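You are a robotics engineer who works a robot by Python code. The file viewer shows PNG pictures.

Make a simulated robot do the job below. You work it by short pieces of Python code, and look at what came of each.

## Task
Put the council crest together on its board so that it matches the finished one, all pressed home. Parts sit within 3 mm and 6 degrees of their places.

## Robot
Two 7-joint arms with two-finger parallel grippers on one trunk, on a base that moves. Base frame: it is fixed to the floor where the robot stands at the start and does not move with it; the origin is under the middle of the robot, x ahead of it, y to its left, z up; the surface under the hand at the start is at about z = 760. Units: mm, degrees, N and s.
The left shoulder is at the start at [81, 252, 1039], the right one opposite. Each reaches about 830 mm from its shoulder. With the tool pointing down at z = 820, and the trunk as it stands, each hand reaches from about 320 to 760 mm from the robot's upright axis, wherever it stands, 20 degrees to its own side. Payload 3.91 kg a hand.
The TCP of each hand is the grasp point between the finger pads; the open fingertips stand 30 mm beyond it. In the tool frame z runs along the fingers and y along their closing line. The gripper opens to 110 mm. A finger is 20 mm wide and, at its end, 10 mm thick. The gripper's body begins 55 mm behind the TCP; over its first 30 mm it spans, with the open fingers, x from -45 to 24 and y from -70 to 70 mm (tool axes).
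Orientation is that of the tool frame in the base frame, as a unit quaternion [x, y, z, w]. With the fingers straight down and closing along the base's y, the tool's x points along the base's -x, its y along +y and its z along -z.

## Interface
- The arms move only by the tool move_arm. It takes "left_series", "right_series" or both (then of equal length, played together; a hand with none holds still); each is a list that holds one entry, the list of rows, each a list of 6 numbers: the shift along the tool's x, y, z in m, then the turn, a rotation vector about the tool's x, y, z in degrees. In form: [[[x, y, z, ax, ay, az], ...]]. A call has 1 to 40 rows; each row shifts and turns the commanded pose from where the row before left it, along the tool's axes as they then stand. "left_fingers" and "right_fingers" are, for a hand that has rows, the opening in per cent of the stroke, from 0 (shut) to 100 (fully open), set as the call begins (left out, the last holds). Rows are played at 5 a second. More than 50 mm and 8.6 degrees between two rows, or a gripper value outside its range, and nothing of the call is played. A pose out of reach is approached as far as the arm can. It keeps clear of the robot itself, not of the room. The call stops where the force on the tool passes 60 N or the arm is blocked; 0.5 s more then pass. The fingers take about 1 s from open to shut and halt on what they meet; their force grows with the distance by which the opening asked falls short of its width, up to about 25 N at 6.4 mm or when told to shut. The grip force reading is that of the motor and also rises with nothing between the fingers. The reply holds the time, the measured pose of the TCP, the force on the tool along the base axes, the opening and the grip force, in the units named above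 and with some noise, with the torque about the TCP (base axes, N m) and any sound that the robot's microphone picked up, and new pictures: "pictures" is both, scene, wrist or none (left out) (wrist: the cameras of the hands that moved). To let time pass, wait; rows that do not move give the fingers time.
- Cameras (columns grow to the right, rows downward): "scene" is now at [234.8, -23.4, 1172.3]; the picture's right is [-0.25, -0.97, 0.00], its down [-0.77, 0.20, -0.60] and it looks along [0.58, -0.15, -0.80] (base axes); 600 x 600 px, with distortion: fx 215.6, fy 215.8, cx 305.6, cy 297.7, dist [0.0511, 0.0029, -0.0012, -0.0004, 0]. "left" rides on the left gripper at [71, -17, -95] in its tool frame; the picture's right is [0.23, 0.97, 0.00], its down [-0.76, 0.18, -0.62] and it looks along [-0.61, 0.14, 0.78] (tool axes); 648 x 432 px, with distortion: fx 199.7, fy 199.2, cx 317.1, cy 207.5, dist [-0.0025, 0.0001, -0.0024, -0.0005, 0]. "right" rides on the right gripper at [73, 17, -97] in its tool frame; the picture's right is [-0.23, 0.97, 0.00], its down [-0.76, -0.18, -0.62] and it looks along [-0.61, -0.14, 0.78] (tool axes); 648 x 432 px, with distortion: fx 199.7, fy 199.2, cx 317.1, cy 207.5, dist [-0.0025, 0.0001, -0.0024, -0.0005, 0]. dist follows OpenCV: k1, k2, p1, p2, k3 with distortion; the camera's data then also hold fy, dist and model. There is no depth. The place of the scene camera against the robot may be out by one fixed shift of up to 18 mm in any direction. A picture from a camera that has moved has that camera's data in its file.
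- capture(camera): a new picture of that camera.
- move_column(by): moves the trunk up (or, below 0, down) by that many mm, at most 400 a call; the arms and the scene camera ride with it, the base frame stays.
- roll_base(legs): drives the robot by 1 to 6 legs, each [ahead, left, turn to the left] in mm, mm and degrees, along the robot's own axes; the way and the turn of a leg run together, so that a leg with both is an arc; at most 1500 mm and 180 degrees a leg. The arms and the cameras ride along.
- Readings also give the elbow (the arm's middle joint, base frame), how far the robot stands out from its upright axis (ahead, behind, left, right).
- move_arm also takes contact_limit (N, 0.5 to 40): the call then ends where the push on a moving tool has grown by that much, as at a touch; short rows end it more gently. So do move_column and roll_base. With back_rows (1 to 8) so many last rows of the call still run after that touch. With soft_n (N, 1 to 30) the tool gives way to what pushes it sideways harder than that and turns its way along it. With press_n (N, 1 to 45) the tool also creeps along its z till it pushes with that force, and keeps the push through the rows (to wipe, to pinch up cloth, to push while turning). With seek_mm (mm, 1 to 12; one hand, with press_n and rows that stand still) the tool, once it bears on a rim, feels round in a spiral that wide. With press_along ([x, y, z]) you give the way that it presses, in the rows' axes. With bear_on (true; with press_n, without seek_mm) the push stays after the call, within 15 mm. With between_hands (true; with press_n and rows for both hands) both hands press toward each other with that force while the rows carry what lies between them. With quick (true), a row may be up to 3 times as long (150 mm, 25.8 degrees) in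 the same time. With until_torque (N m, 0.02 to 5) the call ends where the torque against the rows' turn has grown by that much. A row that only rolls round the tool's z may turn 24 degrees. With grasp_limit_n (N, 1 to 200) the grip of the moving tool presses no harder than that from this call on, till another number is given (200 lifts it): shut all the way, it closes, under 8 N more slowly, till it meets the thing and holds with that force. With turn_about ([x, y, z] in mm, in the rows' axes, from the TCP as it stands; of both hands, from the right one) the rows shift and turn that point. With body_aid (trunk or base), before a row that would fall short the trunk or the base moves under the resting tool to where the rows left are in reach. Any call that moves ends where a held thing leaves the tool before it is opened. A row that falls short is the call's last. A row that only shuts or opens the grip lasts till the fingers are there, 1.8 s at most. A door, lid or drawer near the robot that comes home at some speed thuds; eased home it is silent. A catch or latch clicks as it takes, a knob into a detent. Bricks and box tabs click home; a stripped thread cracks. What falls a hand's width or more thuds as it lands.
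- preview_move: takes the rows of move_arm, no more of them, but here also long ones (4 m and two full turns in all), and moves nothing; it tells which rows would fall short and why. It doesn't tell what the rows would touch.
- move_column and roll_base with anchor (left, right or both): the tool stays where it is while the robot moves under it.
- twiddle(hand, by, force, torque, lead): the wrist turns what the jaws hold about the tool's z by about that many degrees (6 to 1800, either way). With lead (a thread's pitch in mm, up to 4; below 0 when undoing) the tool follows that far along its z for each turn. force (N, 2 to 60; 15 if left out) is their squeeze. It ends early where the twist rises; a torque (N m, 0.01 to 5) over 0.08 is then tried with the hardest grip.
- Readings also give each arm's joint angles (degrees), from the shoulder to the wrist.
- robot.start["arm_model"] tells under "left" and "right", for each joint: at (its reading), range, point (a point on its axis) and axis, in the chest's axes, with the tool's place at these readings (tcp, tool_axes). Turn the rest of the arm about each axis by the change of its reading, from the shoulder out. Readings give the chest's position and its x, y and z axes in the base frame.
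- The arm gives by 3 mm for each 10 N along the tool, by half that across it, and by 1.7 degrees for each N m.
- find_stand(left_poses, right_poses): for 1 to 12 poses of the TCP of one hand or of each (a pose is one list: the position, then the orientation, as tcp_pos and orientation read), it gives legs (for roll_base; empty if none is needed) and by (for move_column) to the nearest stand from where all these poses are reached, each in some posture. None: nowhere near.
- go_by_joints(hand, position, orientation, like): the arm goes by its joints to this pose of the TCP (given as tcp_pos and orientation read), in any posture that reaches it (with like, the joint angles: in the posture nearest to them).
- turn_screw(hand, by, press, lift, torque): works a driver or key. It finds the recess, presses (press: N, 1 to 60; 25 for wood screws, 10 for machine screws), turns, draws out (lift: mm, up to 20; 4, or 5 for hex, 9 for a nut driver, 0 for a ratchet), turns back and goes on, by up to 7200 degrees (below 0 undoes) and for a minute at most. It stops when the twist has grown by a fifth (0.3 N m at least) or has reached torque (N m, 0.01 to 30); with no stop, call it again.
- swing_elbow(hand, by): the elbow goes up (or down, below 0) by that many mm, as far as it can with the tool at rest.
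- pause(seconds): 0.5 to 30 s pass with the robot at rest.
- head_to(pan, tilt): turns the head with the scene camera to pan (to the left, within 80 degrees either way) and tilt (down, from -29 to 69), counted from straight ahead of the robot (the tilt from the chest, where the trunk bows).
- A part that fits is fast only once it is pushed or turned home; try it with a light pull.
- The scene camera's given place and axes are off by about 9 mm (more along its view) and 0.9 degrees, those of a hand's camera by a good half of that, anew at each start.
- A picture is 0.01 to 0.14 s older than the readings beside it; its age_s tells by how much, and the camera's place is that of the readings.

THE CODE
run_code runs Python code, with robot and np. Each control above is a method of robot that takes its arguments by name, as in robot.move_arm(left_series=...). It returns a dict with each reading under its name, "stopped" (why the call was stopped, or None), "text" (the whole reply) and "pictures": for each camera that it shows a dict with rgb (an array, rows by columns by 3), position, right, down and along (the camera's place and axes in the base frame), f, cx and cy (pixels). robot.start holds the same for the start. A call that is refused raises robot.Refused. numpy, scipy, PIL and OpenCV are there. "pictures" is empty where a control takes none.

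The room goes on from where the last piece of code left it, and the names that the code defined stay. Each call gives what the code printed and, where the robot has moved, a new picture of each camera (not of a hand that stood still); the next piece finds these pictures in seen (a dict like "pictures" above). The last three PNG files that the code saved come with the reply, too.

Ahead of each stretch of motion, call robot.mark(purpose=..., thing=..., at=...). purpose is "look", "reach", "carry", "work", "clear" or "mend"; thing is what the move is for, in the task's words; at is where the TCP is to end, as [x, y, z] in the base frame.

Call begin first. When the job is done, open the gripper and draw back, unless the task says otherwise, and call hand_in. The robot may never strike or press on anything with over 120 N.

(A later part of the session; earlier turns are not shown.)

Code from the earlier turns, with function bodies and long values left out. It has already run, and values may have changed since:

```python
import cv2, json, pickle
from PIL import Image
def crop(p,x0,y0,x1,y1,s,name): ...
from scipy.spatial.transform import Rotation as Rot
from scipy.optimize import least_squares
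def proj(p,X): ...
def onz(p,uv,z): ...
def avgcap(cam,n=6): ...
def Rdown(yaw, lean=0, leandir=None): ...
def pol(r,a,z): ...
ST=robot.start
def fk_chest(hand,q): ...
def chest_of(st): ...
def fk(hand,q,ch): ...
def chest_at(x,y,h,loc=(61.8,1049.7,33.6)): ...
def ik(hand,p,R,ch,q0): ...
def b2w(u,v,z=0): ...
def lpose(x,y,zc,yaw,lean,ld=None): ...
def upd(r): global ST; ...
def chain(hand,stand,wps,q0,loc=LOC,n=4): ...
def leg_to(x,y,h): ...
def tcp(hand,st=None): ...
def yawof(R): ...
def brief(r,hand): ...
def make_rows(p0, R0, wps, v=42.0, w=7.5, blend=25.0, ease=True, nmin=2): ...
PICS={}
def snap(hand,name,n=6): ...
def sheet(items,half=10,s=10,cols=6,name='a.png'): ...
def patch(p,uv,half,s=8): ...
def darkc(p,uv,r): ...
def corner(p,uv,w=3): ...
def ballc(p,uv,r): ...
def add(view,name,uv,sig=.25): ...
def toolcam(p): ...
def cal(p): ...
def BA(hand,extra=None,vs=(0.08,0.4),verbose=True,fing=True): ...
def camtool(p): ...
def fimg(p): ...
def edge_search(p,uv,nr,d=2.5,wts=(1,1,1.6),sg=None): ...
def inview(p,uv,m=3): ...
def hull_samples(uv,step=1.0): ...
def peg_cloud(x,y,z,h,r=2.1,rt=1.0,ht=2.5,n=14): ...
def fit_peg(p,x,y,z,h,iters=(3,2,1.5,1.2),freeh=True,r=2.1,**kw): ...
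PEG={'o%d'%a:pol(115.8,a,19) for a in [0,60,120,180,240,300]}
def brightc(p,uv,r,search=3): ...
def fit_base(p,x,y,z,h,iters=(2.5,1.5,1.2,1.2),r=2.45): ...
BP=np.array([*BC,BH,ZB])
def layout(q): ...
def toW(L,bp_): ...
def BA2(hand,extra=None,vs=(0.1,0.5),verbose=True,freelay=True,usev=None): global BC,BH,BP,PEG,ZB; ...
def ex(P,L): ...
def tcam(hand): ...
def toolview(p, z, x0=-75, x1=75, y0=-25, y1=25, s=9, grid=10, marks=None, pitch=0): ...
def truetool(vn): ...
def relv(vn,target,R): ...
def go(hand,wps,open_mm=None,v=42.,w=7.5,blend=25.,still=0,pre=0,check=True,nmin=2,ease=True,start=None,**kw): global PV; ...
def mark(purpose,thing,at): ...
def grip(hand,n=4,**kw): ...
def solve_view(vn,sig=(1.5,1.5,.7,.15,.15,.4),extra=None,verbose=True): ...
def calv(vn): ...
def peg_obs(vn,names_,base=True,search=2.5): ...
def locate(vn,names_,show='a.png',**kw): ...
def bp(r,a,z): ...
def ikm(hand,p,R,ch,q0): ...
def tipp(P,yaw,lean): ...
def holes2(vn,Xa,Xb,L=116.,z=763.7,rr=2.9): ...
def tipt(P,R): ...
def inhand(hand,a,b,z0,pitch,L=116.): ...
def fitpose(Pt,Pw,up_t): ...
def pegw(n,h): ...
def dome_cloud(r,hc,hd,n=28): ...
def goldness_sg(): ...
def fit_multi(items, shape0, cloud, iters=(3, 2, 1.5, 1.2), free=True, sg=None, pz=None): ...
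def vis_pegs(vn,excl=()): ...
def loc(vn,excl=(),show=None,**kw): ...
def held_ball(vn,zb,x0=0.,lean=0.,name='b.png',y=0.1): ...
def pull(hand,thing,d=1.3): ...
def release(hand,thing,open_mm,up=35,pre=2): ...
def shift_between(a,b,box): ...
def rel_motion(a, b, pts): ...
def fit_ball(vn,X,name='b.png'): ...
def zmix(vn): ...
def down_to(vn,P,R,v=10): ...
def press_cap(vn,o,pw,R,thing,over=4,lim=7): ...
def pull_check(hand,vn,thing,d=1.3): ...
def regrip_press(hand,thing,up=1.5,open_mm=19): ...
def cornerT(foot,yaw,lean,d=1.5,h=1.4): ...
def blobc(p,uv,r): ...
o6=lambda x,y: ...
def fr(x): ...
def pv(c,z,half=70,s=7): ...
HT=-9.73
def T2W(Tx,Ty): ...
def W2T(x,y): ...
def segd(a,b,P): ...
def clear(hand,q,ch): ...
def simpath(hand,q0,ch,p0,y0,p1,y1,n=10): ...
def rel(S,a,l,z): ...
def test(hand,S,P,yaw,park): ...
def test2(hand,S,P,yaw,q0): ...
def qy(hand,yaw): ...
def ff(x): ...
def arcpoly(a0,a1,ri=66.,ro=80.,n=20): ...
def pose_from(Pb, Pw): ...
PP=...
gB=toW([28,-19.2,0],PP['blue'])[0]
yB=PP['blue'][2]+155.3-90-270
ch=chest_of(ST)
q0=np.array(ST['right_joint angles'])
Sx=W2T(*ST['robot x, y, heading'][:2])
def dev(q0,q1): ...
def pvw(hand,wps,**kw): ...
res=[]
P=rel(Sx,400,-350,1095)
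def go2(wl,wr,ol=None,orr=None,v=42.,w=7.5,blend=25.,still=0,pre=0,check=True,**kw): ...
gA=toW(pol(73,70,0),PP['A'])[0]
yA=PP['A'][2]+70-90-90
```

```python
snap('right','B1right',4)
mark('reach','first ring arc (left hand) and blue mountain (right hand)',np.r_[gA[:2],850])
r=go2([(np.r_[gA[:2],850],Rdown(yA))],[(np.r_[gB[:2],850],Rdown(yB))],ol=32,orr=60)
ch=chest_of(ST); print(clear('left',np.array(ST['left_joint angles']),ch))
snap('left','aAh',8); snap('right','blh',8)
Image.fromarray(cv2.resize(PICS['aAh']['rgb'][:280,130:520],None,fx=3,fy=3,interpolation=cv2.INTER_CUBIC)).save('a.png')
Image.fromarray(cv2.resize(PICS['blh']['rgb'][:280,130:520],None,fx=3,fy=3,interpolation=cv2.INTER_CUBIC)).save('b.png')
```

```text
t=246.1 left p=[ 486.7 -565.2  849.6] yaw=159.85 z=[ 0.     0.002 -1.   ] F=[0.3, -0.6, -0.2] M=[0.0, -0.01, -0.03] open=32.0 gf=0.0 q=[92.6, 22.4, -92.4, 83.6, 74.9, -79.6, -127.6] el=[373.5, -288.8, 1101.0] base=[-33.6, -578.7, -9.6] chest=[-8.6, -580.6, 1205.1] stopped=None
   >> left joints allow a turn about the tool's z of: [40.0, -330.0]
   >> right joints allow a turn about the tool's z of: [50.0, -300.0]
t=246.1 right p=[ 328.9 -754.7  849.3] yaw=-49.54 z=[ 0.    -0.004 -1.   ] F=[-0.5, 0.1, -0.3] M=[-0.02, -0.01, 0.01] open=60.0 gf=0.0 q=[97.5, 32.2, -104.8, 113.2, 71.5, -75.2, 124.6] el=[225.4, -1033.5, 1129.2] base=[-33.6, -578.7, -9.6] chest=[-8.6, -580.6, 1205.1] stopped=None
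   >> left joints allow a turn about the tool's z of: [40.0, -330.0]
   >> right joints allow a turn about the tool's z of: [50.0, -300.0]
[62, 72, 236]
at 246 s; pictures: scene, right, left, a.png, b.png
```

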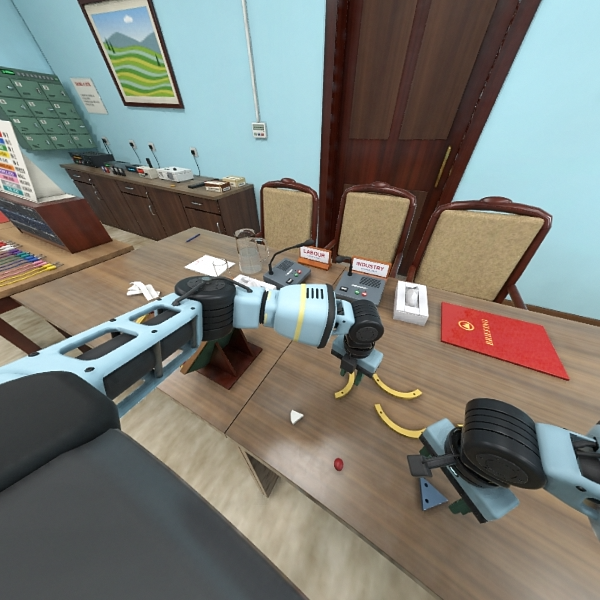

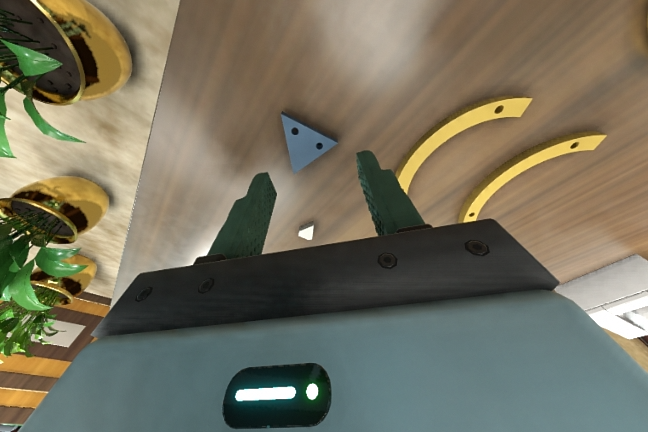

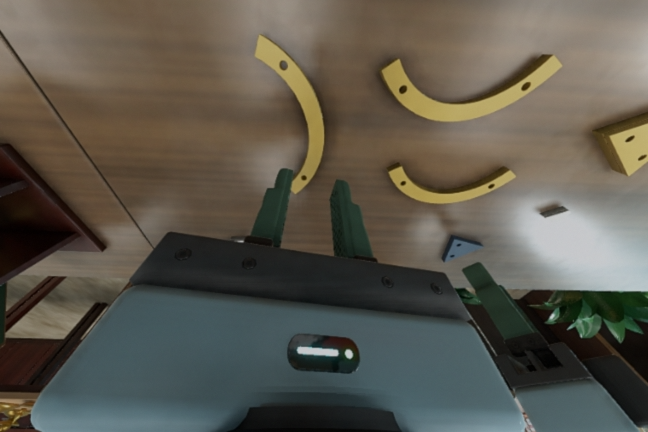

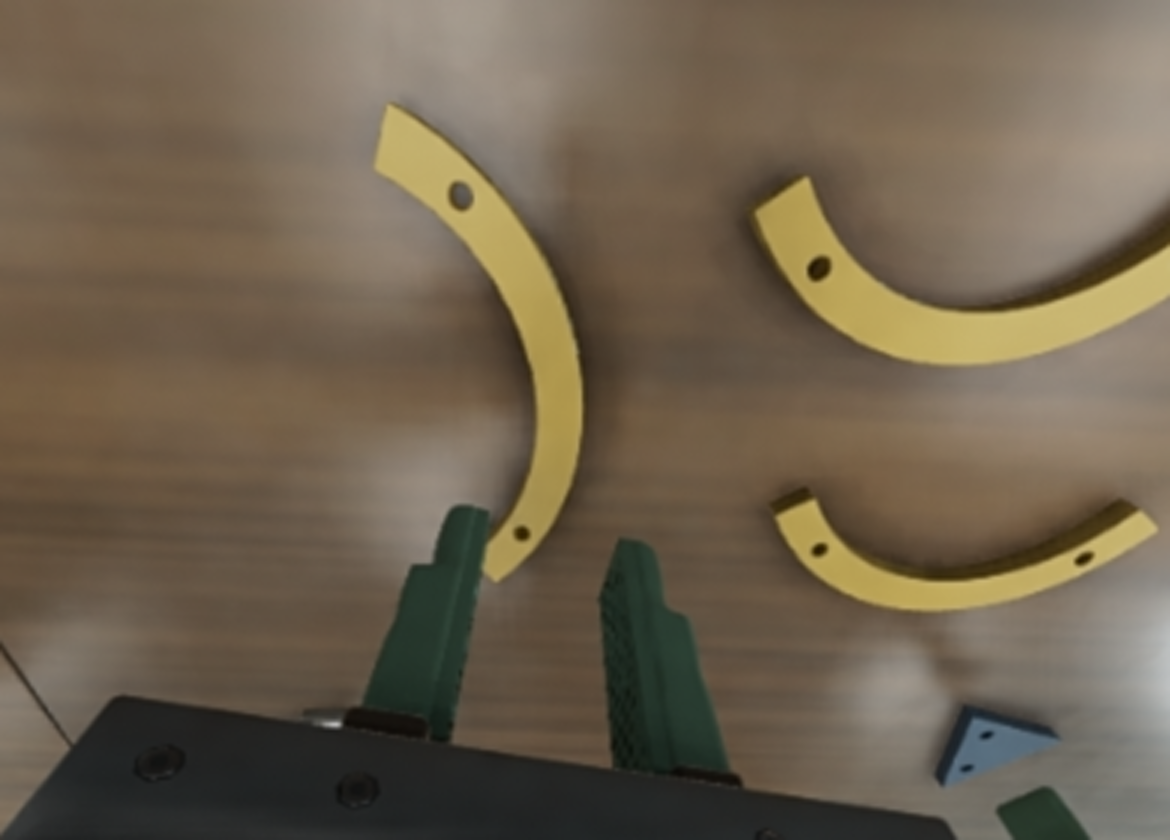

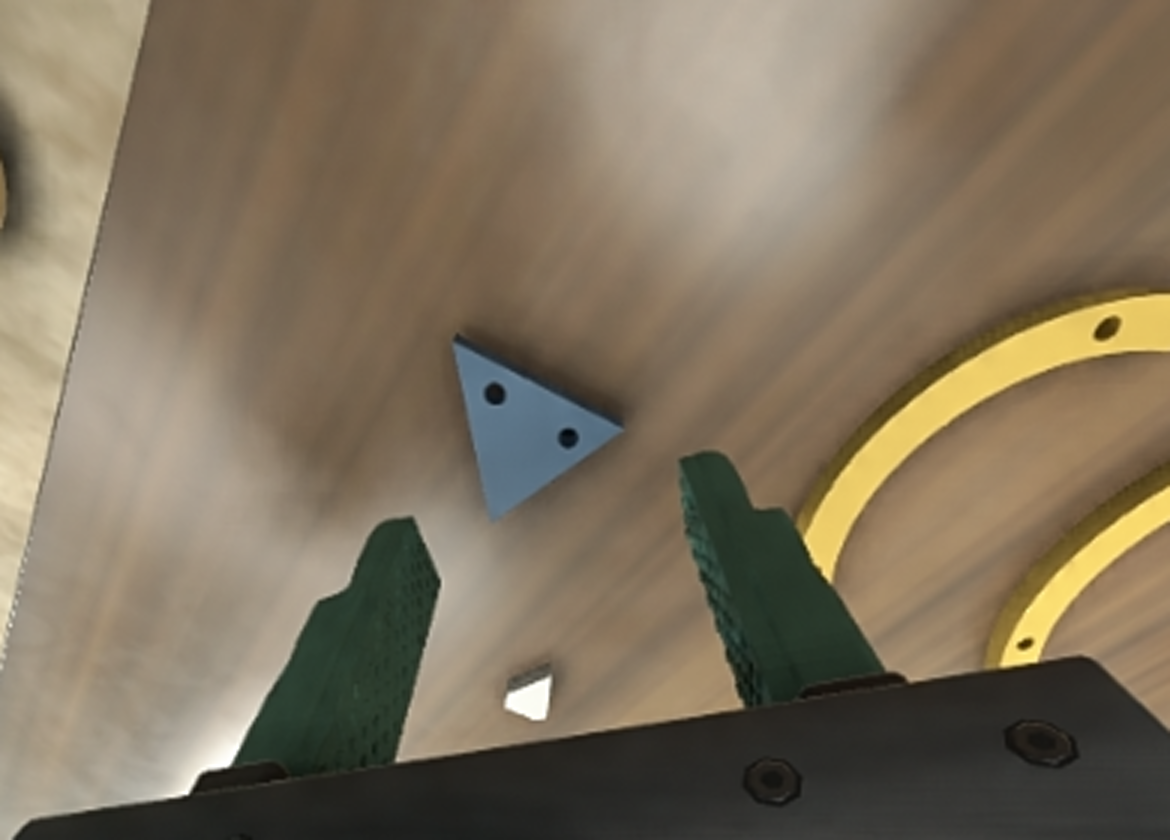

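```python
def RB(h): return Rot.from_euler('z',h-90,degrees=True).as_matrix()
def T_of(bp_,dh=0,rot=0): return (RB(bp_[2]+rot),np.array([bp_[0],bp_[1],bp_[3]+dh]))
def Tmul(A,B): return (A[0]@B[0],A[0]@B[1]+A[1])
def Tinv(A): return (A[0].T,-A[0].T@A[1])
def Tap(A,X): return np.atleast_2d(X)@A[0].T+A[1]
def Tpert(A,v,o=np.zeros(3)):
    Q=Rot.from_rotvec(np.radians(v[3:6])).as_matrix(); return Tmul(A,(Q,np.asarray(v[:3])+o-Q@o))
def poly_samples(P,H,holes,ns,hr=2.9,h0=0.):
    # P counter-clockwise; ns samples per edge
    X=[];T=[];N=[];K=[]
    for a,b,n in zip(P,np.roll(P,-1,0),ns):
        d=(b-a)/np.linalg.norm(b-a); t=(np.arange(n)+.5)/n
        if n>4: t=t[1:-1]
        for k,h in ((0,H),(1,h0)):
            for s in t: X.append([*(a+(b-a)*s),h]);T.append([*d,0]);N.append([d[1],-d[0],0]);K.append(k)
    for u,v in holes:
        for a in np.arange(14)*2*np.pi/14: X.append([u+hr*np.cos(a),v+hr*np.sin(a),H]);T.append([np.sin(a),-np.cos(a),0]);N.append([-np.cos(a),-np.sin(a),0]);K.append(2)
    return np.array(X),np.array(T),np.array(N),np.array(K)
def m_arc(q):
    a=np.radians(np.linspace(90-q['half'],90+q['half'],61)); P=np.r_[np.c_[np.cos(a),np.sin(a)]*q['ro'],np.c_[np.cos(a),np.sin(a)][::-1]*q['ri']]
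    return poly_samples(P,q['H'],[PEG['r48'][:2],PEG['r132'][:2]],[1]*60+[10]+[1]*60+[10],q['hr'])
def m_blue(q): return poly_samples(np.array([[q['au'],q['av']],[q['lu'],q['lv']],[q['ru'],q['rv']]]),q['H'],[PEG['bT'][:2],PEG['bL'][:2]],[36]*3,q['hr'])
def m_gold(q): return poly_samples(np.array([[q['au'],q['av']],[q['lu'],q['lv']],[q['ru'],q['rv']]]),q['H'],[PEG['gT'][:2],PEG['gL'][:2]],[48]*3,q['hr'])
SH={'arc':dict(half=59.6,ro=80.,ri=66.,H=9.,hr=2.9),'blue':dict(au=24,av=22,lu=1,lv=-28,ru=47,rv=-28,H=8.,hr=2.9),'gold':dict(au=-14,av=36,lu=-50,lv=-28,ru=25,rv=-28,H=14.,hr=2.9)}
MF={'arc':m_arc,'blue':m_blue,'gold':m_gold}; MO={'arc':np.array([0,65.,5]),'blue':np.array([26,-12.,4]),'gold':np.array([-14,-5.,7])}
def handmask(p,grow=2):
    im=cv2.GaussianBlur(p['rgb'].astype(np.float32),(0,0),.8); m=(im[...,1]>im[...,0]*1.13)&(im[...,1]>im[...,2]*1.05)
    m=cv2.morphologyEx(m.astype(np.uint8),cv2.MORPH_OPEN,np.ones((3,3),np.uint8)); m=cv2.morphologyEx(m,cv2.MORPH_CLOSE,np.ones((7,7),np.uint8))
    U,V=np.meshgrid(np.arange(m.shape[1]),np.arange(m.shape[0]))
    if p['hand']=='left': m|=(V>232+(U-168)*(273-232)/(446-168)-4)&(U>130)&(U<470)
    elif p['hand']=='right': m|=(V>265+(U-150)*(219-265)/(494-150)-4)&(U>95)&(U<560)
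    else: m*=0
    return cv2.dilate(m,cv2.getStructuringElement(cv2.MORPH_ELLIPSE,(2*grow+1,2*grow+1)))>0
def fit_part(name,views,free={},iters=(3,2,1.3,1.1),show='a.png',keep=True,sc=4,bottom=1.,verbose=True):
    # views: (pic,cam,T0,sig6[,maskfn]); pose perturbed in the part's axes about MO
    q0=dict(SH[name]); fk_=list(free); nf=len(fk_); x=np.r_[[q0[k] for k in fk_],np.zeros(6*len(views))]; x0=x.copy(); o=MO[name]
    sig=np.r_[[free[k] for k in fk_],np.ravel([v[3] for v in views])]; HM=[handmask(v[0]) for v in views]
    mod=lambda x:MF[name]({**q0,**dict(zip(fk_,x[:nf]))})
    for d in iters:
        X,T,N,K=mod(x); D=[]; H=X[:,2].max()-X[:,2].min()
        for i,v in enumerate(views):
            p,c=v[:2]; A=Tpert(v[2],x[nf+6*i:nf+6*i+6],o); Xw=Tap(A,X); uv=proj(c,Xw); t=proj(c,Tap(A,X+T*.3))-uv; t/=np.linalg.norm(t,axis=1)[:,None]+1e-9
            n=np.c_[t[:,1],-t[:,0]]; n*=np.sign(((proj(c,Tap(A,X+N*.3))-uv)*n).sum(1))[:,None]
            strip=((proj(c,Tap(A,X+np.where(K==1,1,-1)[:,None]*[0,0,H]))-uv)*n).sum(1)*np.where(K==1,-1,1)
            w=np.where(K==0,np.where((strip>.4)&(strip<2),.3,1.),np.where(K==1,(strip>2.2)*bottom*.7,1.))*inview(p,uv,5)
            ui=np.clip(np.round(uv).astype(int),0,np.array(p['rgb'].shape[1::-1])-1); w=w*~HM[i][ui[:,1],ui[:,0]]
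            if len(v)>4: w=w*v[4](X,K,uv)
            k=np.where(w>0)[0]; dd=np.where((strip[k]>2)&(K[k]<2),np.minimum(d,np.maximum(strip[k]/2.2,.8)),np.where(K[k]==2,min(d,2),d))
            off=np.zeros(len(k)); st=off.copy()
            for dv in np.unique(np.round(dd*4)/4):
                j=np.round(dd*4)/4==dv; off[j],st[j]=edge_search(p,uv[k][j],n[k][j],dv)
            D.append((k,n[k],uv[k]+n[k]*off[:,None],w[k]*np.clip(st/(np.percentile(st,45)+1e-6),0,1)))
        def f(u):
            X=mod(u)[0]; r=[(u-x0)/sig]
            for i,(v,(k,n,tq,w)) in enumerate(zip(views,D)): r.append(((proj(v[1],Tap(Tpert(v[2],u[nf+6*i:nf+6*i+6],o),X[k]))-tq)*n).sum(1)*w/.3)
            return np.concatenate(r)
        s=least_squares(f,x,loss='soft_l1',x_scale=np.minimum(sig,1)); x=s.x
    sd=np.sqrt(np.diag(np.linalg.pinv(s.jac.T@s.jac))); out=[Tpert(v[2],x[nf+6*i:nf+6*i+6],o) for i,v in enumerate(views)]
    if verbose:
        print(name,'rms',round(np.sqrt(np.mean(s.fun**2))*.3,3),{k:(round(float(a),2),round(float(b),2)) for k,a,b in zip(fk_,x,sd)})
        for i in range(len(views)): print('  view',i,x[nf+6*i:nf+6*i+6].round(2),'sd',sd[nf+6*i:nf+6*i+6].round(2),'n',len(D[i][0]))
    if keep: SH[name].update({k:float(a) for k,a in zip(fk_,x)})
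    if show:
        X=mod(x)[0]; tl=[]
        for v,A,(k,n,tq,w) in zip(views,out,D):
            uv=proj(v[1],Tap(A,X)); cu=(uv[k].min(0)+uv[k].max(0))/2; hf=(uv[k].max(0)-uv[k].min(0)).max()/2+8; z=300/hf
            M=np.array([[1/z,0,cu[0]-hf],[0,1/z,cu[1]-hf]]); t=cv2.warpAffine(v[0]['rgb'],M,(600,600),flags=cv2.INTER_CUBIC|cv2.WARP_INVERSE_MAP)
            for a in uv[k]: cv2.circle(t,tuple(np.round((a-cu+hf)*z).astype(int).tolist()),1,(255,0,255),-1)
            tl.append(t)
        cols=min(len(tl),2 if len(tl)<5 else 3)
        while len(tl)%cols: tl.append(tl[0]*0)
        Image.fromarray(np.vstack([np.hstack(tl[i:i+cols]) for i in range(0,len(tl),cols)])).save(show)
    return out
def pp_of(T): return np.array([T[1][0],T[1][1],np.degrees(np.arctan2(T[0][1,1],T[0][0,1])),T[1][2]])
TAB=[3,3,.7,.1,.1,3]
p=PICS['aAh']
o=fit_part('arc',[(p,cal(p),T_of(PP[k]),TAB) for k in 'ABC'],free=dict(half=1,ro=1,ri=1,H=2,hr=.5))
for k,T in zip('ABC',o): print(k,pp_of(T).round(2))
TA_h=o[0]
o=fit_part('blue',[(PICS[v],cal(PICS[v]),T_of(PP['blue']),TAB) for v in ['blh','B0right','A0right','aAh']],free=dict(au=3,av=3,lu=3,lv=3,ru=3,rv=3,H=2,hr=.5),show='b.png')
for T in o: print(pp_of(T).round(2))
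TB_h=o[0]
```

```text
arc rms 0.106 {'half': (58.88, 0.06), 'ro': (79.96, 0.06), 'ri': (66.03, 0.05), 'H': (9.59, 0.24), 'hr': (2.97, 0.03)}
  view 0 [-0.01  0.44  0.38  0.01  0.01 -0.12] sd [0.08 0.06 0.34 0.1  0.1  0.08] n 156
  view 1 [-0.49 -0.    0.98 -0.02  0.08  0.17] sd [0.19 0.07 0.39 0.1  0.12 0.04] n 206
  view 2 [ 0.02  0.02  1.08 -0.    0.03 -0.1 ] sd [0.27 0.21 0.42 0.1  0.1  0.08] n 216
A [ 514.26 -499.88  -90.37  759.38]
B [ 584.96 -700.18  174.28  760.01]
C [ 491.61 -715.95  170.7   760.08]
blue rms 0.168 {'au': (24.1, 0.17), 'av': (20.63, 0.17), 'lu': (-4.69, 0.24), 'lv': (-27.96, 0.22), 'ru': (47.97, 0.16), 'rv': (-27.76, 0.16), 'H': (8.46, 0.12), 'hr': (2.96, 0.04)}
  view 0 [-0.07  0.19  0.58  0.02 -0.   -0.76] sd [0.16 0.16 0.56 0.1  0.1  0.29] n 164
  view 1 [0.18 0.43 0.06 0.01 0.   0.06] sd [0.26 0.13 0.69 0.1  0.1  0.5 ] n 130
  view 2 [-1.01 -1.25 -0.59 -0.   -0.02 -0.56] sd [0.95 0.33 0.9  0.1  0.1  0.39] n 164
  view 3 [ 0.02 -0.45  1.38  0.02  0.01 -0.89] sd [1.23 0.73 0.95 0.1  0.1  0.35] n 198
[ 299.22 -772.95  154.41  759.58]
[ 299.37 -772.95  155.24  759.06]
[ 300.2  -774.49  154.62  758.4 ]
[ 299.81 -773.09  154.29  760.39]
at 246 s; pictures: a.png, b.png
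```

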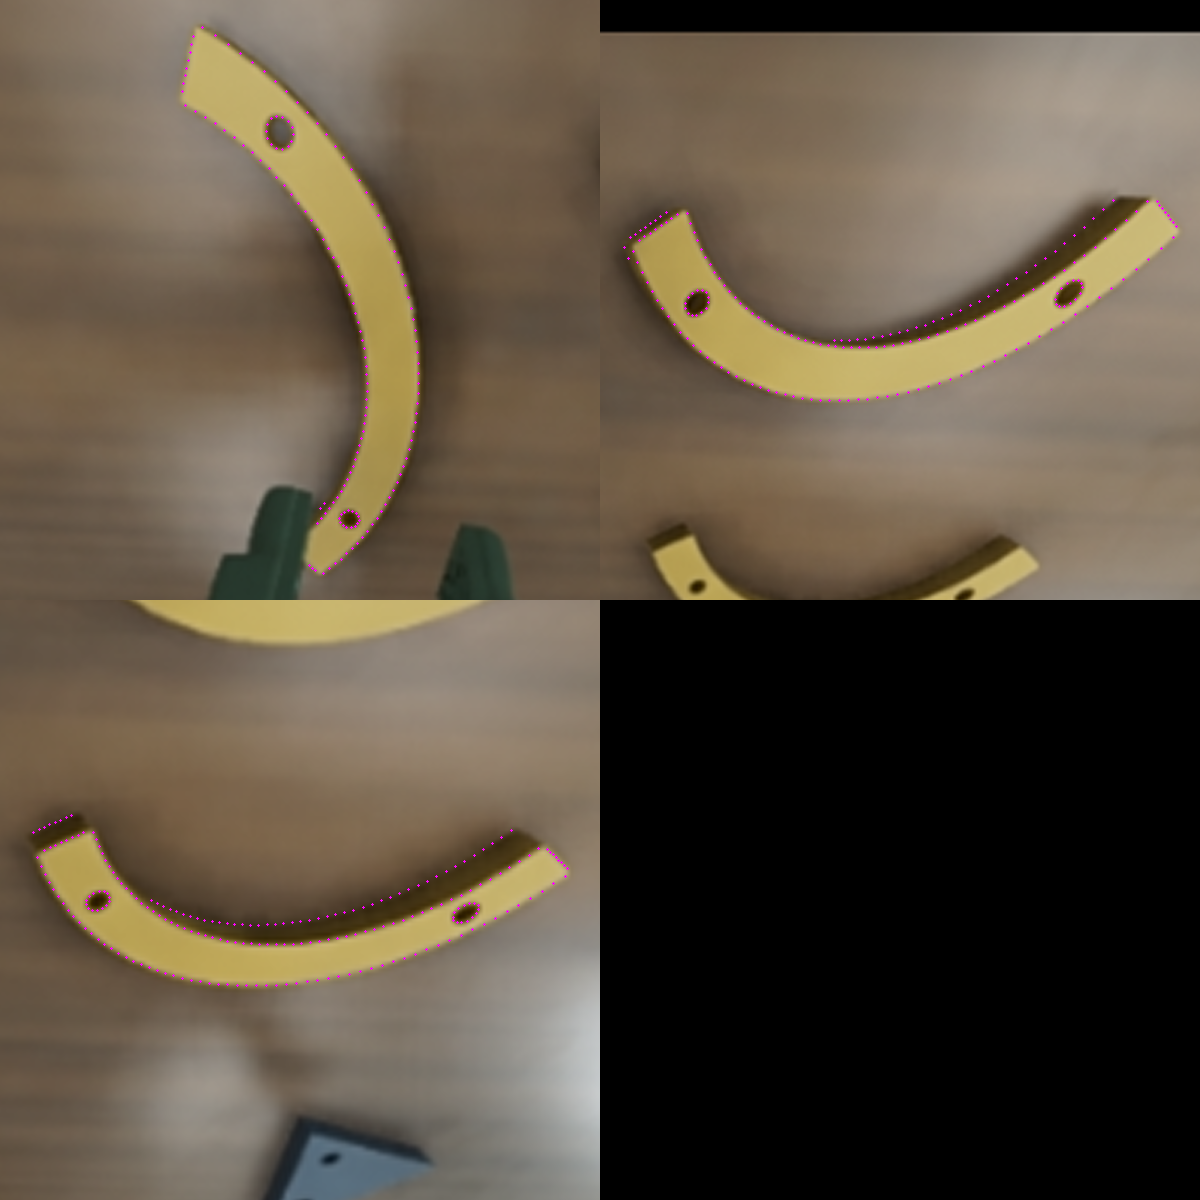

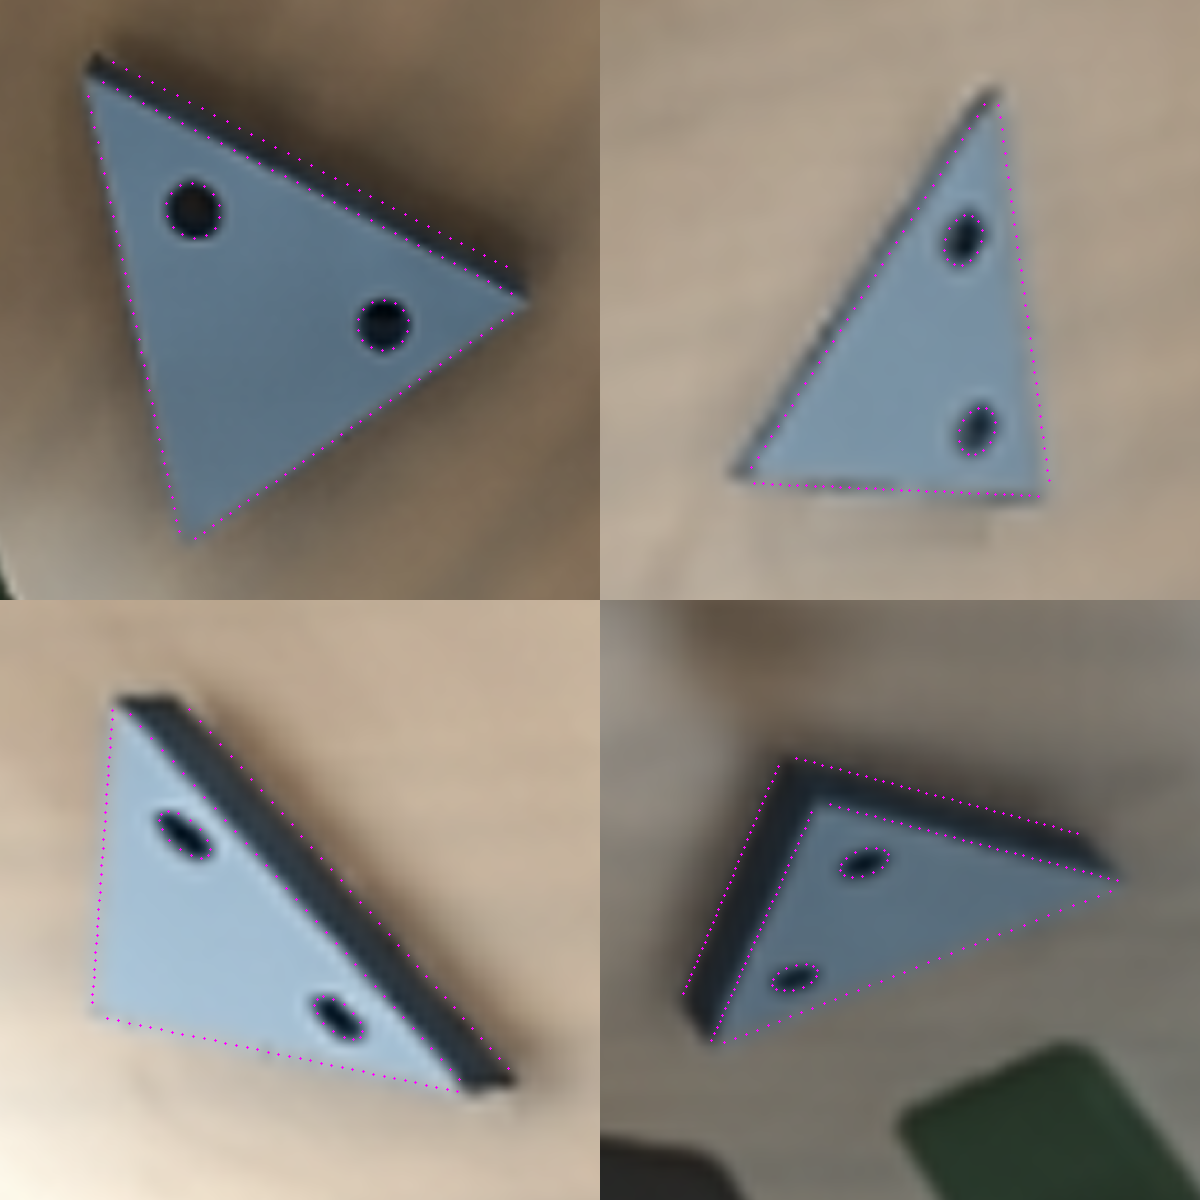

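```python
SH['arc'].update(H=10.,ro=80.,ri=66.)
def grasp_T(u,v,ang,h):
    # tool pose in the part's frame: tool y along board angle ang, fingers down, TCP h over the part's bottom
    a=np.radians(ang); y=np.array([np.cos(a),np.sin(a),0]); z=np.array([0,0,-1.]); return (np.array([np.cross(y,z),y,z]).T,np.array([u,v,h]))
def flat(T,z=None): q=pp_of(T); q[3]=q[3] if z is None else z; return T_of(q)
def PR(T): return T[1],Rot.from_matrix(T[0])
GA=grasp_T(*pol(73,70,0)[:2],70,33.3); GB=grasp_T(28.55,-16.3,149.3+180,33.)
tA=Tmul(flat(TA_h,759.2),GA); tB=Tmul(flat(TB_h,759.3),GB)
wl=relv('aAh',*PR(tA)); wr=relv('blh',*PR(tB)); print(wl[0].round(1),yawof(wl[1]),wr[0].round(1),yawof(wr[1]))
print(truetool('aAh')[0].round(1),PICS['aAh']['tcp'],truetool('blh')[0].round(1),PICS['blh']['tcp'])
```

```text
[ 489.2 -566.4  792.2] -200.27649338332895 [ 326.8 -754.   793.3] -56.319122430633215
[ 486.3 -567.1  849.9] [ 486.7 -565.2  849.6] [ 328.5 -754.9  848.3] [ 328.9 -754.7  849.3]
at 246 s; pictures: none, as the robot has not moved
```

```python
mark('reach','first ring arc (left hand) and blue mountain (right hand)',wl[0])
r=go2([wl],[wr],v=14)
print(clear('left',np.array(ST['left_joint angles']),chest_of(ST)))
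snap('left','aAd',5); snap('right','bld',5)
HAND=[2,2,2,.3,.3,2]
a=fit_part('arc',[(PICS['aAd'],tcam('left'),Tinv(GA),HAND)])[0]; b=fit_part('blue',[(PICS['bld'],tcam('right'),Tinv(GB),HAND)],show='b.png')[0]
print(Tinv(a)[1].round(2),GA[1],Tinv(b)[1].round(2),GB[1])
```

```text
t=247.9 left p=[ 490.3 -568.8  793.3] yaw=159.85 z=[ 0.     0.002 -1.   ] F=[-0.1, 0.1, 0.3] M=[0.02, 0.01, 0.01] open=32.0 gf=0.0 q=[87.4, 19.6, -93.9, 76.3, 71.6, -74.5, -130.4] el=[361.6, -303.5, 1075.0] base=[-33.6, -578.7, -9.6] chest=[-8.8, -580.6, 1205.3] stopped=None
   >> left joints allow a turn about the tool's z of: [40.0, -350.0]
   >> right joints allow a turn about the tool's z of: [90.0, -310.0]
t=247.9 right p=[ 325.  -754.3  793. ] yaw=-56.31 z=[ 0.     0.004 -1.   ] F=[1.0, 0.4, 0.8] M=[0.01, 0.01, -0.03] open=60.0 gf=0.0 q=[91.4, 30.8, -107.1, 107.9, 65.7, -70.6, 130.3] el=[222.0, -1025.4, 1097.8] base=[-33.6, -578.7, -9.6] chest=[-8.8, -580.6, 1205.3] stopped=None
   >> left joints allow a turn about the tool's z of: [40.0, -350.0]
   >> right joints allow a turn about the tool's z of: [90.0, -310.0]
[46, 56, 237]
arc rms 0.148 {}
  view 0 [ 0.01 -0.45 -0.45 -0.06 -0.03 -0.19] sd [0.04 0.04 0.17 0.25 0.15 0.07] n 181
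blue rms 0.129 {}
  view 0 [ 0.56 -0.1   0.05  0.04 -0.09  0.06] sd [0.12 0.09 0.24 0.25 0.24 0.12] n 164
[24.96 69.1  33.74] [24.96747046 68.59756132 33.3       ] [ 28.03 -16.18  32.95] [ 28.55 -16.3   33.  ]
at 248 s; pictures: scene, right, left, a.png, b.png
```

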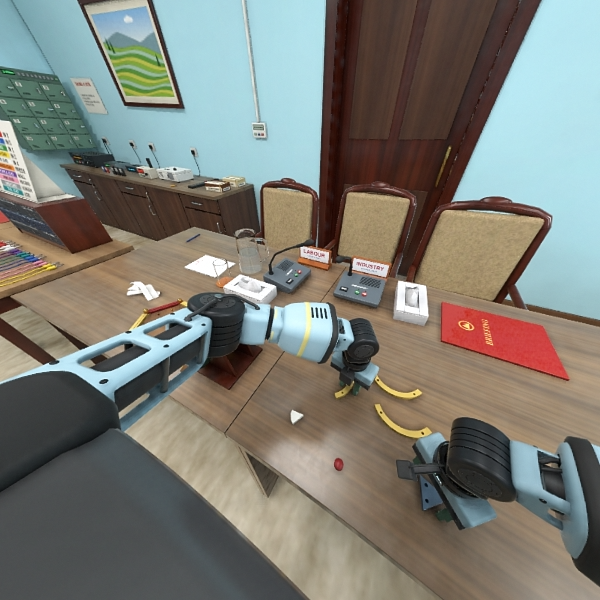

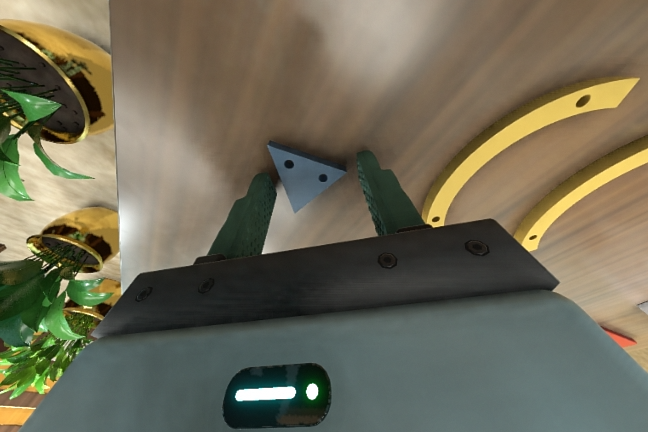

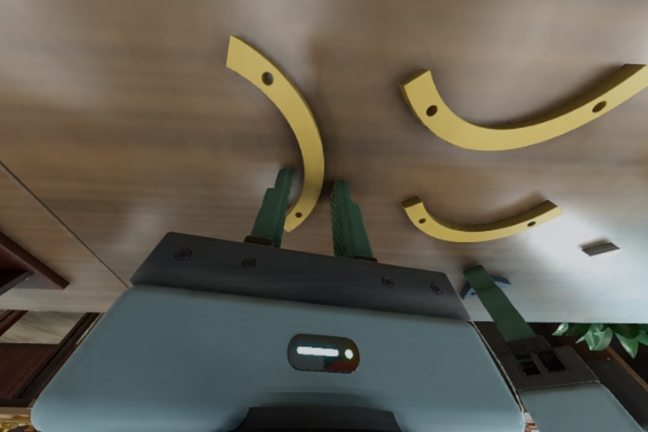

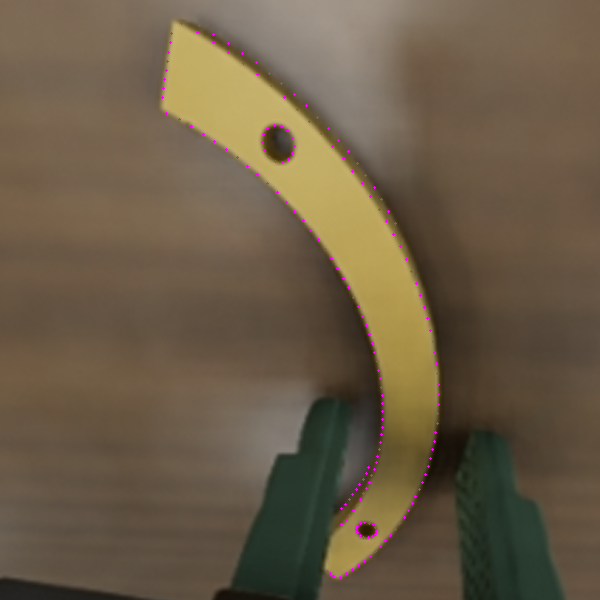

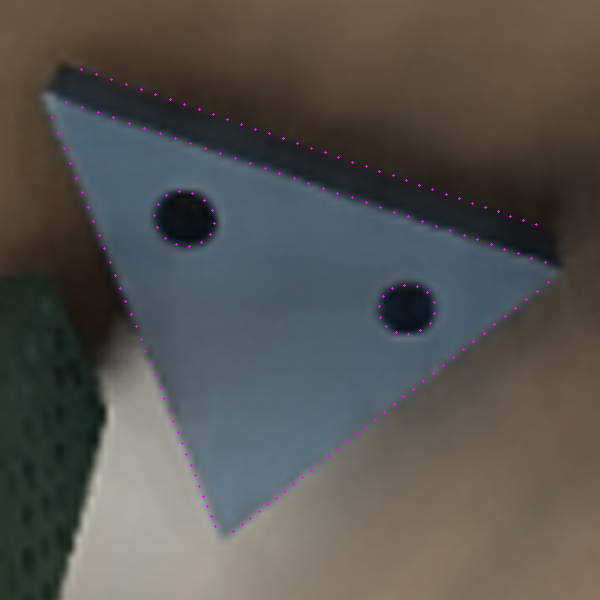

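```python
def grip2(n=4):
    r=upd(robot.move_arm(left_series=[[[0.]*6]*n],right_series=[[[0.]*6]*n],left_fingers=0,right_fingers=0)); brief(r,'left'); brief(r,'right'); return r
def tshow(A): G=Tinv(A); print('TCP in part',G[1].round(2),'tool y angle',np.degrees(np.arctan2(G[0][1,1],G[0][0,1])).round(2),'tilt',np.degrees(G[0][:2,2]).round(2))
grip2(4)
snap('left','aAg',5); snap('right','blg',5)
HAND=[2,2,1,1,1,3]
a=fit_part('arc',[(PICS['aAg'],tcam('left'),a,HAND)])[0]; b=fit_part('blue',[(PICS['blg'],tcam('right'),b,HAND)],show='b.png')[0]
tshow(a); tshow(b)
```

```text
t=249.0 left p=[ 490.2 -568.9  793.5] yaw=159.85 z=[ 0.     0.002 -1.   ] F=[-0.1, 0.2, 0.4] M=[0.0, -0.01, -0.02] open=13.9 gf=24.5 q=[87.4, 19.6, -93.9, 76.3, 71.6, -74.5, -130.4] el=[361.6, -303.5, 1075.0] base=[-33.6, -578.7, -9.6] chest=[-8.8, -580.6, 1205.3] stopped=None
   >> left joints allow a turn about the tool's z of: [40.0, -350.0]
   >> right joints allow a turn about the tool's z of: [90.0, -310.0]
t=249.0 right p=[ 324.9 -754.4  793.1] yaw=-56.31 z=[ 0.003  0.005 -1.   ] F=[0.2, -0.6, 0.0] M=[-0.01, -0.02, 0.03] open=44.5 gf=25.0 q=[91.4, 30.8, -107.1, 107.9, 65.6, -70.6, 130.3] el=[222.0, -1025.4, 1097.8] base=[-33.6, -578.7, -9.6] chest=[-8.8, -580.6, 1205.3] stopped=None
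   >> left joints allow a turn about the tool's z of: [40.0, -350.0]
   >> right joints allow a turn about the tool's z of: [90.0, -310.0]
arc rms 0.175 {}
  view 0 [ 0.5   0.37 -0.18  0.14  0.09  2.32] sd [0.06 0.08 0.24 0.52 0.23 0.1 ] n 130
blue rms 0.135 {}
  view 0 [-0.38  0.19  0.24 -0.13  0.51  0.01] sd [0.16 0.11 0.3  0.43 0.37 0.17] n 146
TCP in part [24.55 67.81 33.95] tool y angle 67.87 tilt [ 0.06 -0.09]
TCP in part [ 28.14 -16.44  32.72] tool y angle -30.77 tilt [0.42 0.09]
at 249 s; pictures: scene, right, left, a.png, b.png
```

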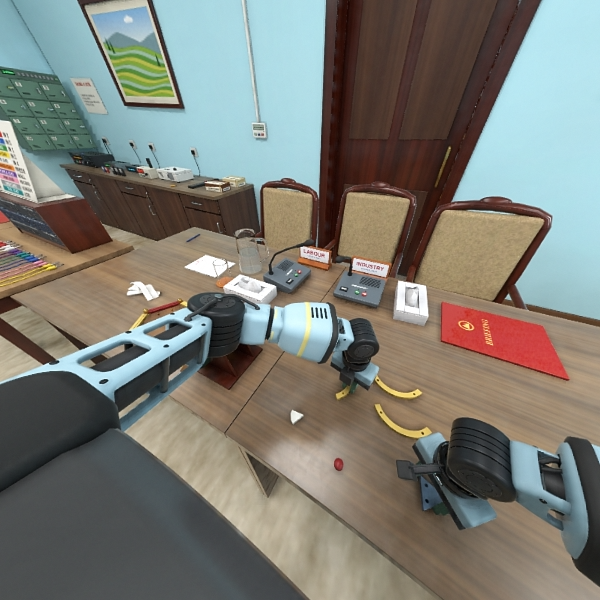

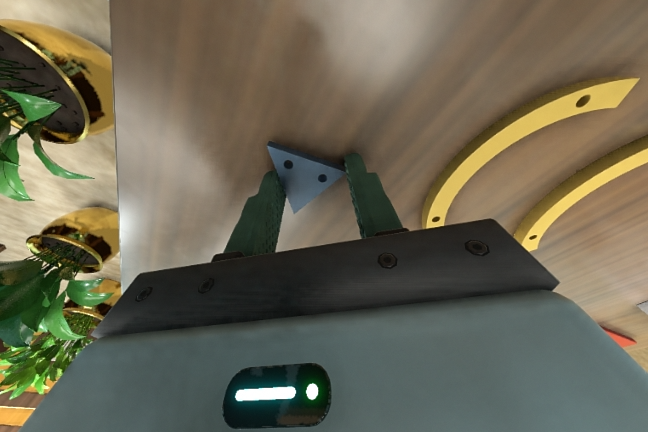

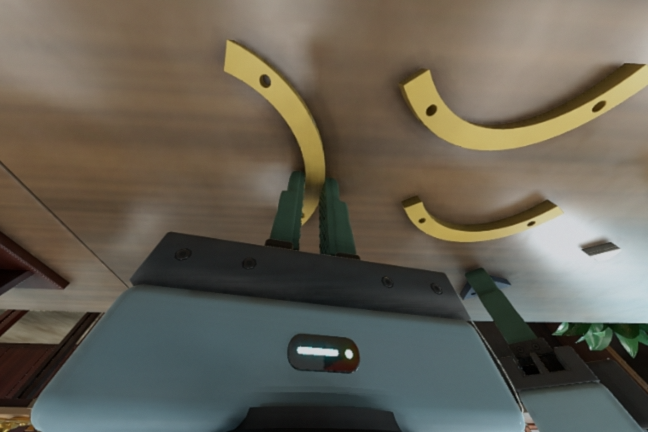

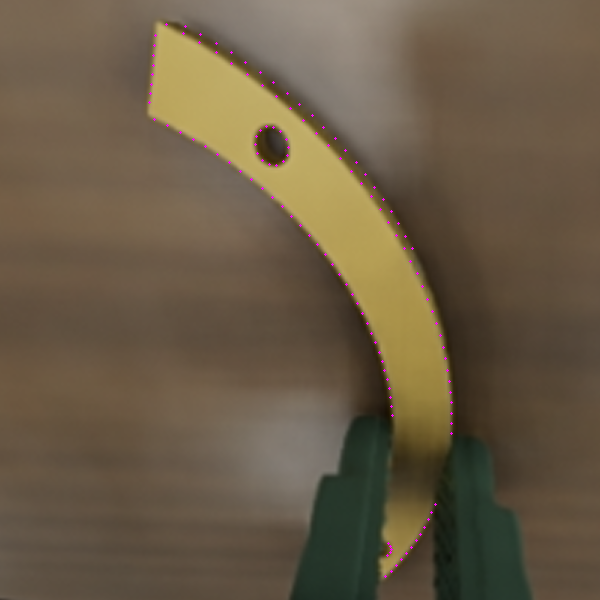

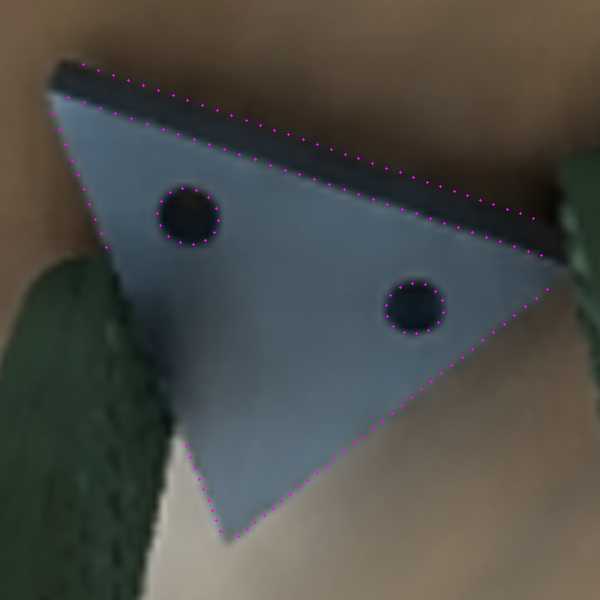

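```python
INH={'left':a,'right':b}
Sx=W2T(*ST['robot x, y, heading'][:2]); pl,Rl=tcp('left'); pr,Rr=tcp('right')
TBd=T_of(BP); tgtA=Tmul(TBd,Tinv(a)); tgtB=Tmul(TBd,Tinv(b)); print(tgtA[1].round(1),yawof(PR(tgtA)[1]),tgtB[1].round(1),yawof(PR(tgtB)[1]))
mark('carry','first ring arc (left hand) and blue mountain (right hand)',tgtB[1])
r=go2([(pl+[0,0,35],Rl),(rel(Sx,500,170,1095),Rdown(-122))],[(pr+[0,0,35],Rr),(rel(Sx,430,-230,1095),Rdown(45))])
print(clear('left',np.array(ST['left_joint angles']),chest_of(ST)))
S2=np.array([60,275.])
if r['stopped'] is None and min(ST['left_elbow'][2],ST['right_elbow'][2])>1130 and ST['left_opening']>10 and ST['right_opening']>40:
    r=upd(robot.roll_base(legs=[leg_to(*T2W(*S2),HT)])); brief(r,'left'); brief(r,'right')
```

```text
[584.3  77.7 810.6] -121.82431333128393 [500.7  88.4 809.4] -220.46773293164793
t=252.9 left p=[ 487.3 -492.6 1094.3] yaw=-122.00 z=[ 0.    -0.004 -1.   ] F=[-0.9, -0.7, 0.3] M=[0.0, 0.02, 0.01] open=13.9 gf=25.0 q=[111.1, 35.1, -76.5, 96.9, 92.7, -103.6, -50.1] el=[364.3, -220.0, 1206.7] base=[-33.6, -578.7, -9.6] chest=[-8.0, -580.1, 1202.4] stopped=None
   >> left joints allow a turn about the tool's z of: [120.0, -220.0]
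   >> right joints allow a turn about the tool's z of: [160.0, -180.0]
t=252.9 right p=[ 354.5 -878.5 1095. ] yaw=45.03 z=[ 0.  0. -1.] F=[0.4, 0.2, -0.6] M=[0.01, -0.01, 0.01] open=44.5 gf=25.0 q=[124.4, 51.0, -91.8, 114.1, 102.0, -94.8, 8.8] el=[150.6, -1106.0, 1253.3] base=[-33.6, -578.7, -9.6] chest=[-8.0, -580.1, 1202.4] stopped=None
   >> left joints allow a turn about the tool's z of: [120.0, -220.0]
   >> right joints allow a turn about the tool's z of: [160.0, -180.0]
[138, 148, 186]
t=259.9 left p=[ 531.1 -238.6 1093.8] yaw=-122.10 z=[ 0.    -0.004 -1.   ] F=[0.9, 0.3, -0.2] M=[-0.01, 0.0, -0.02] open=13.9 gf=24.7 q=[111.1, 35.1, -76.6, 96.8, 92.6, -103.6, -50.3] el=[412.3, 37.0, 1207.6] base=[10.2, -321.5, -9.6] chest=[35.2, -324.4, 1204.9] stopped=stopped in leg 1: the robot was blocked (the scanner: something stands in the base's way); the commanded pose is now the measured one
   >> stops so far: 1
   >> stopped in leg 1: the robot was blocked (the scanner: something stands in the base's way); the commanded pose is now the measured one
t=259.9 right p=[ 398.3 -620.7 1095.3] yaw=44.77 z=[-0.002 -0.001 -1.   ] F=[1.0, 0.3, -0.6] M=[-0.02, 0.01, -0.01] open=44.5 gf=25.0 q=[124.3, 51.0, -91.8, 114.2, 102.0, -94.8, 8.9] el=[191.8, -849.0, 1254.2] base=[10.2, -321.5, -9.6] chest=[35.2, -324.4, 1204.9] stopped=stopped in leg 1: the robot was blocked (the scanner: something stands in the base's way); the commanded pose is now the measured one
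   >> stops so far: 1
   >> stopped in leg 1: the robot was blocked (the scanner: something stands in the base's way); the commanded pose is now the measured one
at 260 s; pictures: scene, right, left
```

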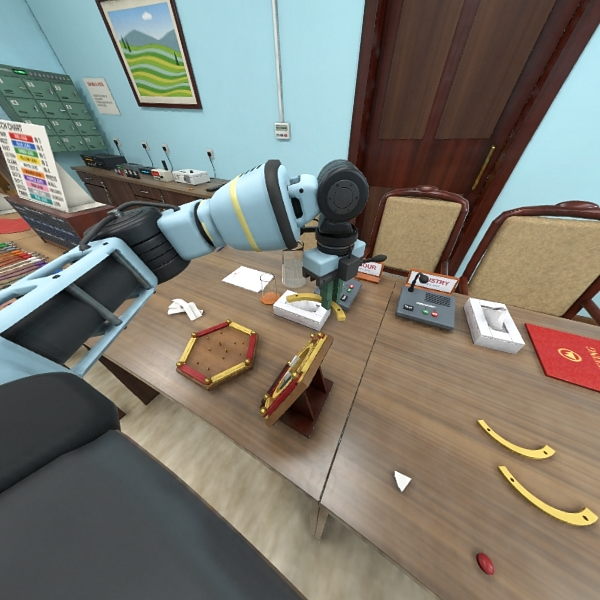

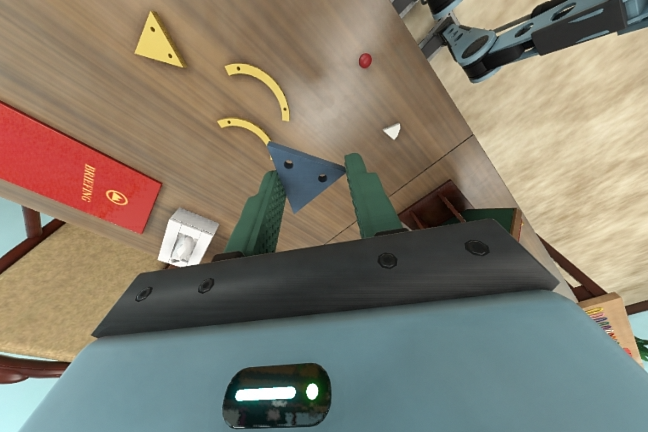

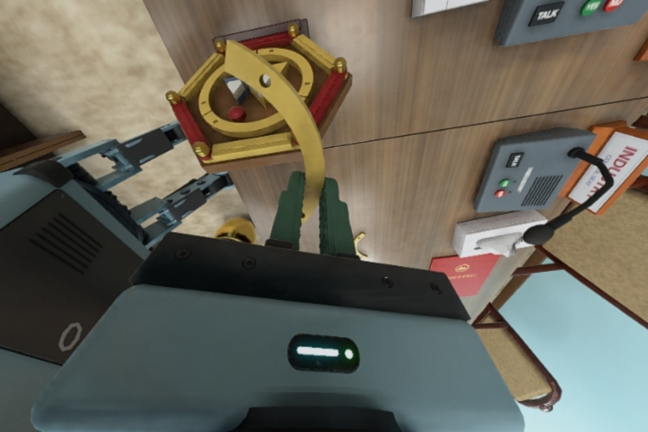

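```python
p=avgcap('scene',6); p['hand']='scene'; PICS['C0scene']=p; snap('left','C0left',6); snap('right','C0right',6)
crop(p,270,460,380,570,8,'a.png'); crop(PICS['C0left'],60,90,270,280,4,'b.png')
print(ST['text'])
print(W2T(*ST['robot x, y, heading'][:2]))
for uv,z in [((316,535),0),((324,538),0),((320,502),759)]: print(uv,W2T(*onz(p,uv,z)[0][:2]).round())
```

```text
time_s: 259.9
left_tcp_pos: [531.1, -238.6, 1093.8]
left_orientation: [0.875, 0.484, -0.001, 0.002]
left_contact_force: [0.9, 0.3, -0.2]
left_moment: [-0.01, 0.0, -0.02]
left_opening: 13.9
left_gripper_force: 24.7
left_joint angles: [111.1, 35.1, -76.6, 96.8, 92.6, -103.6, -50.3]
left_elbow: [412.3, 37.0, 1207.6]
right_tcp_pos: [398.3, -620.7, 1095.3]
right_orientation: [-0.381, 0.925, 0.0, -0.001]
right_contact_force: [1.0, 0.3, -0.6]
right_moment: [-0.02, 0.01, -0.01]
right_opening: 44.5
right_gripper_force: 25.0
right_joint angles: [124.3, 51.0, -91.8, 114.2, 102.0, -94.8, 8.9]
right_elbow: [191.8, -849.0, 1254.2]
trunk travel left (down, up): [-454.0, 61.0]
robot x, y, heading: [10.2, -321.5, -9.6]
stands out: [561.0, 280.0, 492.0, 557.0]
chest position: [35.2, -324.4, 1204.9]
chest axes: [[0.9261, -0.1587, -0.3423], [0.1689, 0.9856, 0.0], [0.3374, -0.0578, 0.9396]]
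head pan, tilt: [28.0, 39.9]
stops so far: 1
stopped in leg 1: the robot was blocked (the scanner: something stands in the base's way); the commanded pose is now the measured one
[  64.38853262 -315.15140309]
(316, 535) [ 343. -257.]
(324, 538) [ 352. -290.]
(320, 502) [ 327. -249.]
at 260 s; pictures: a.png, b.png
```

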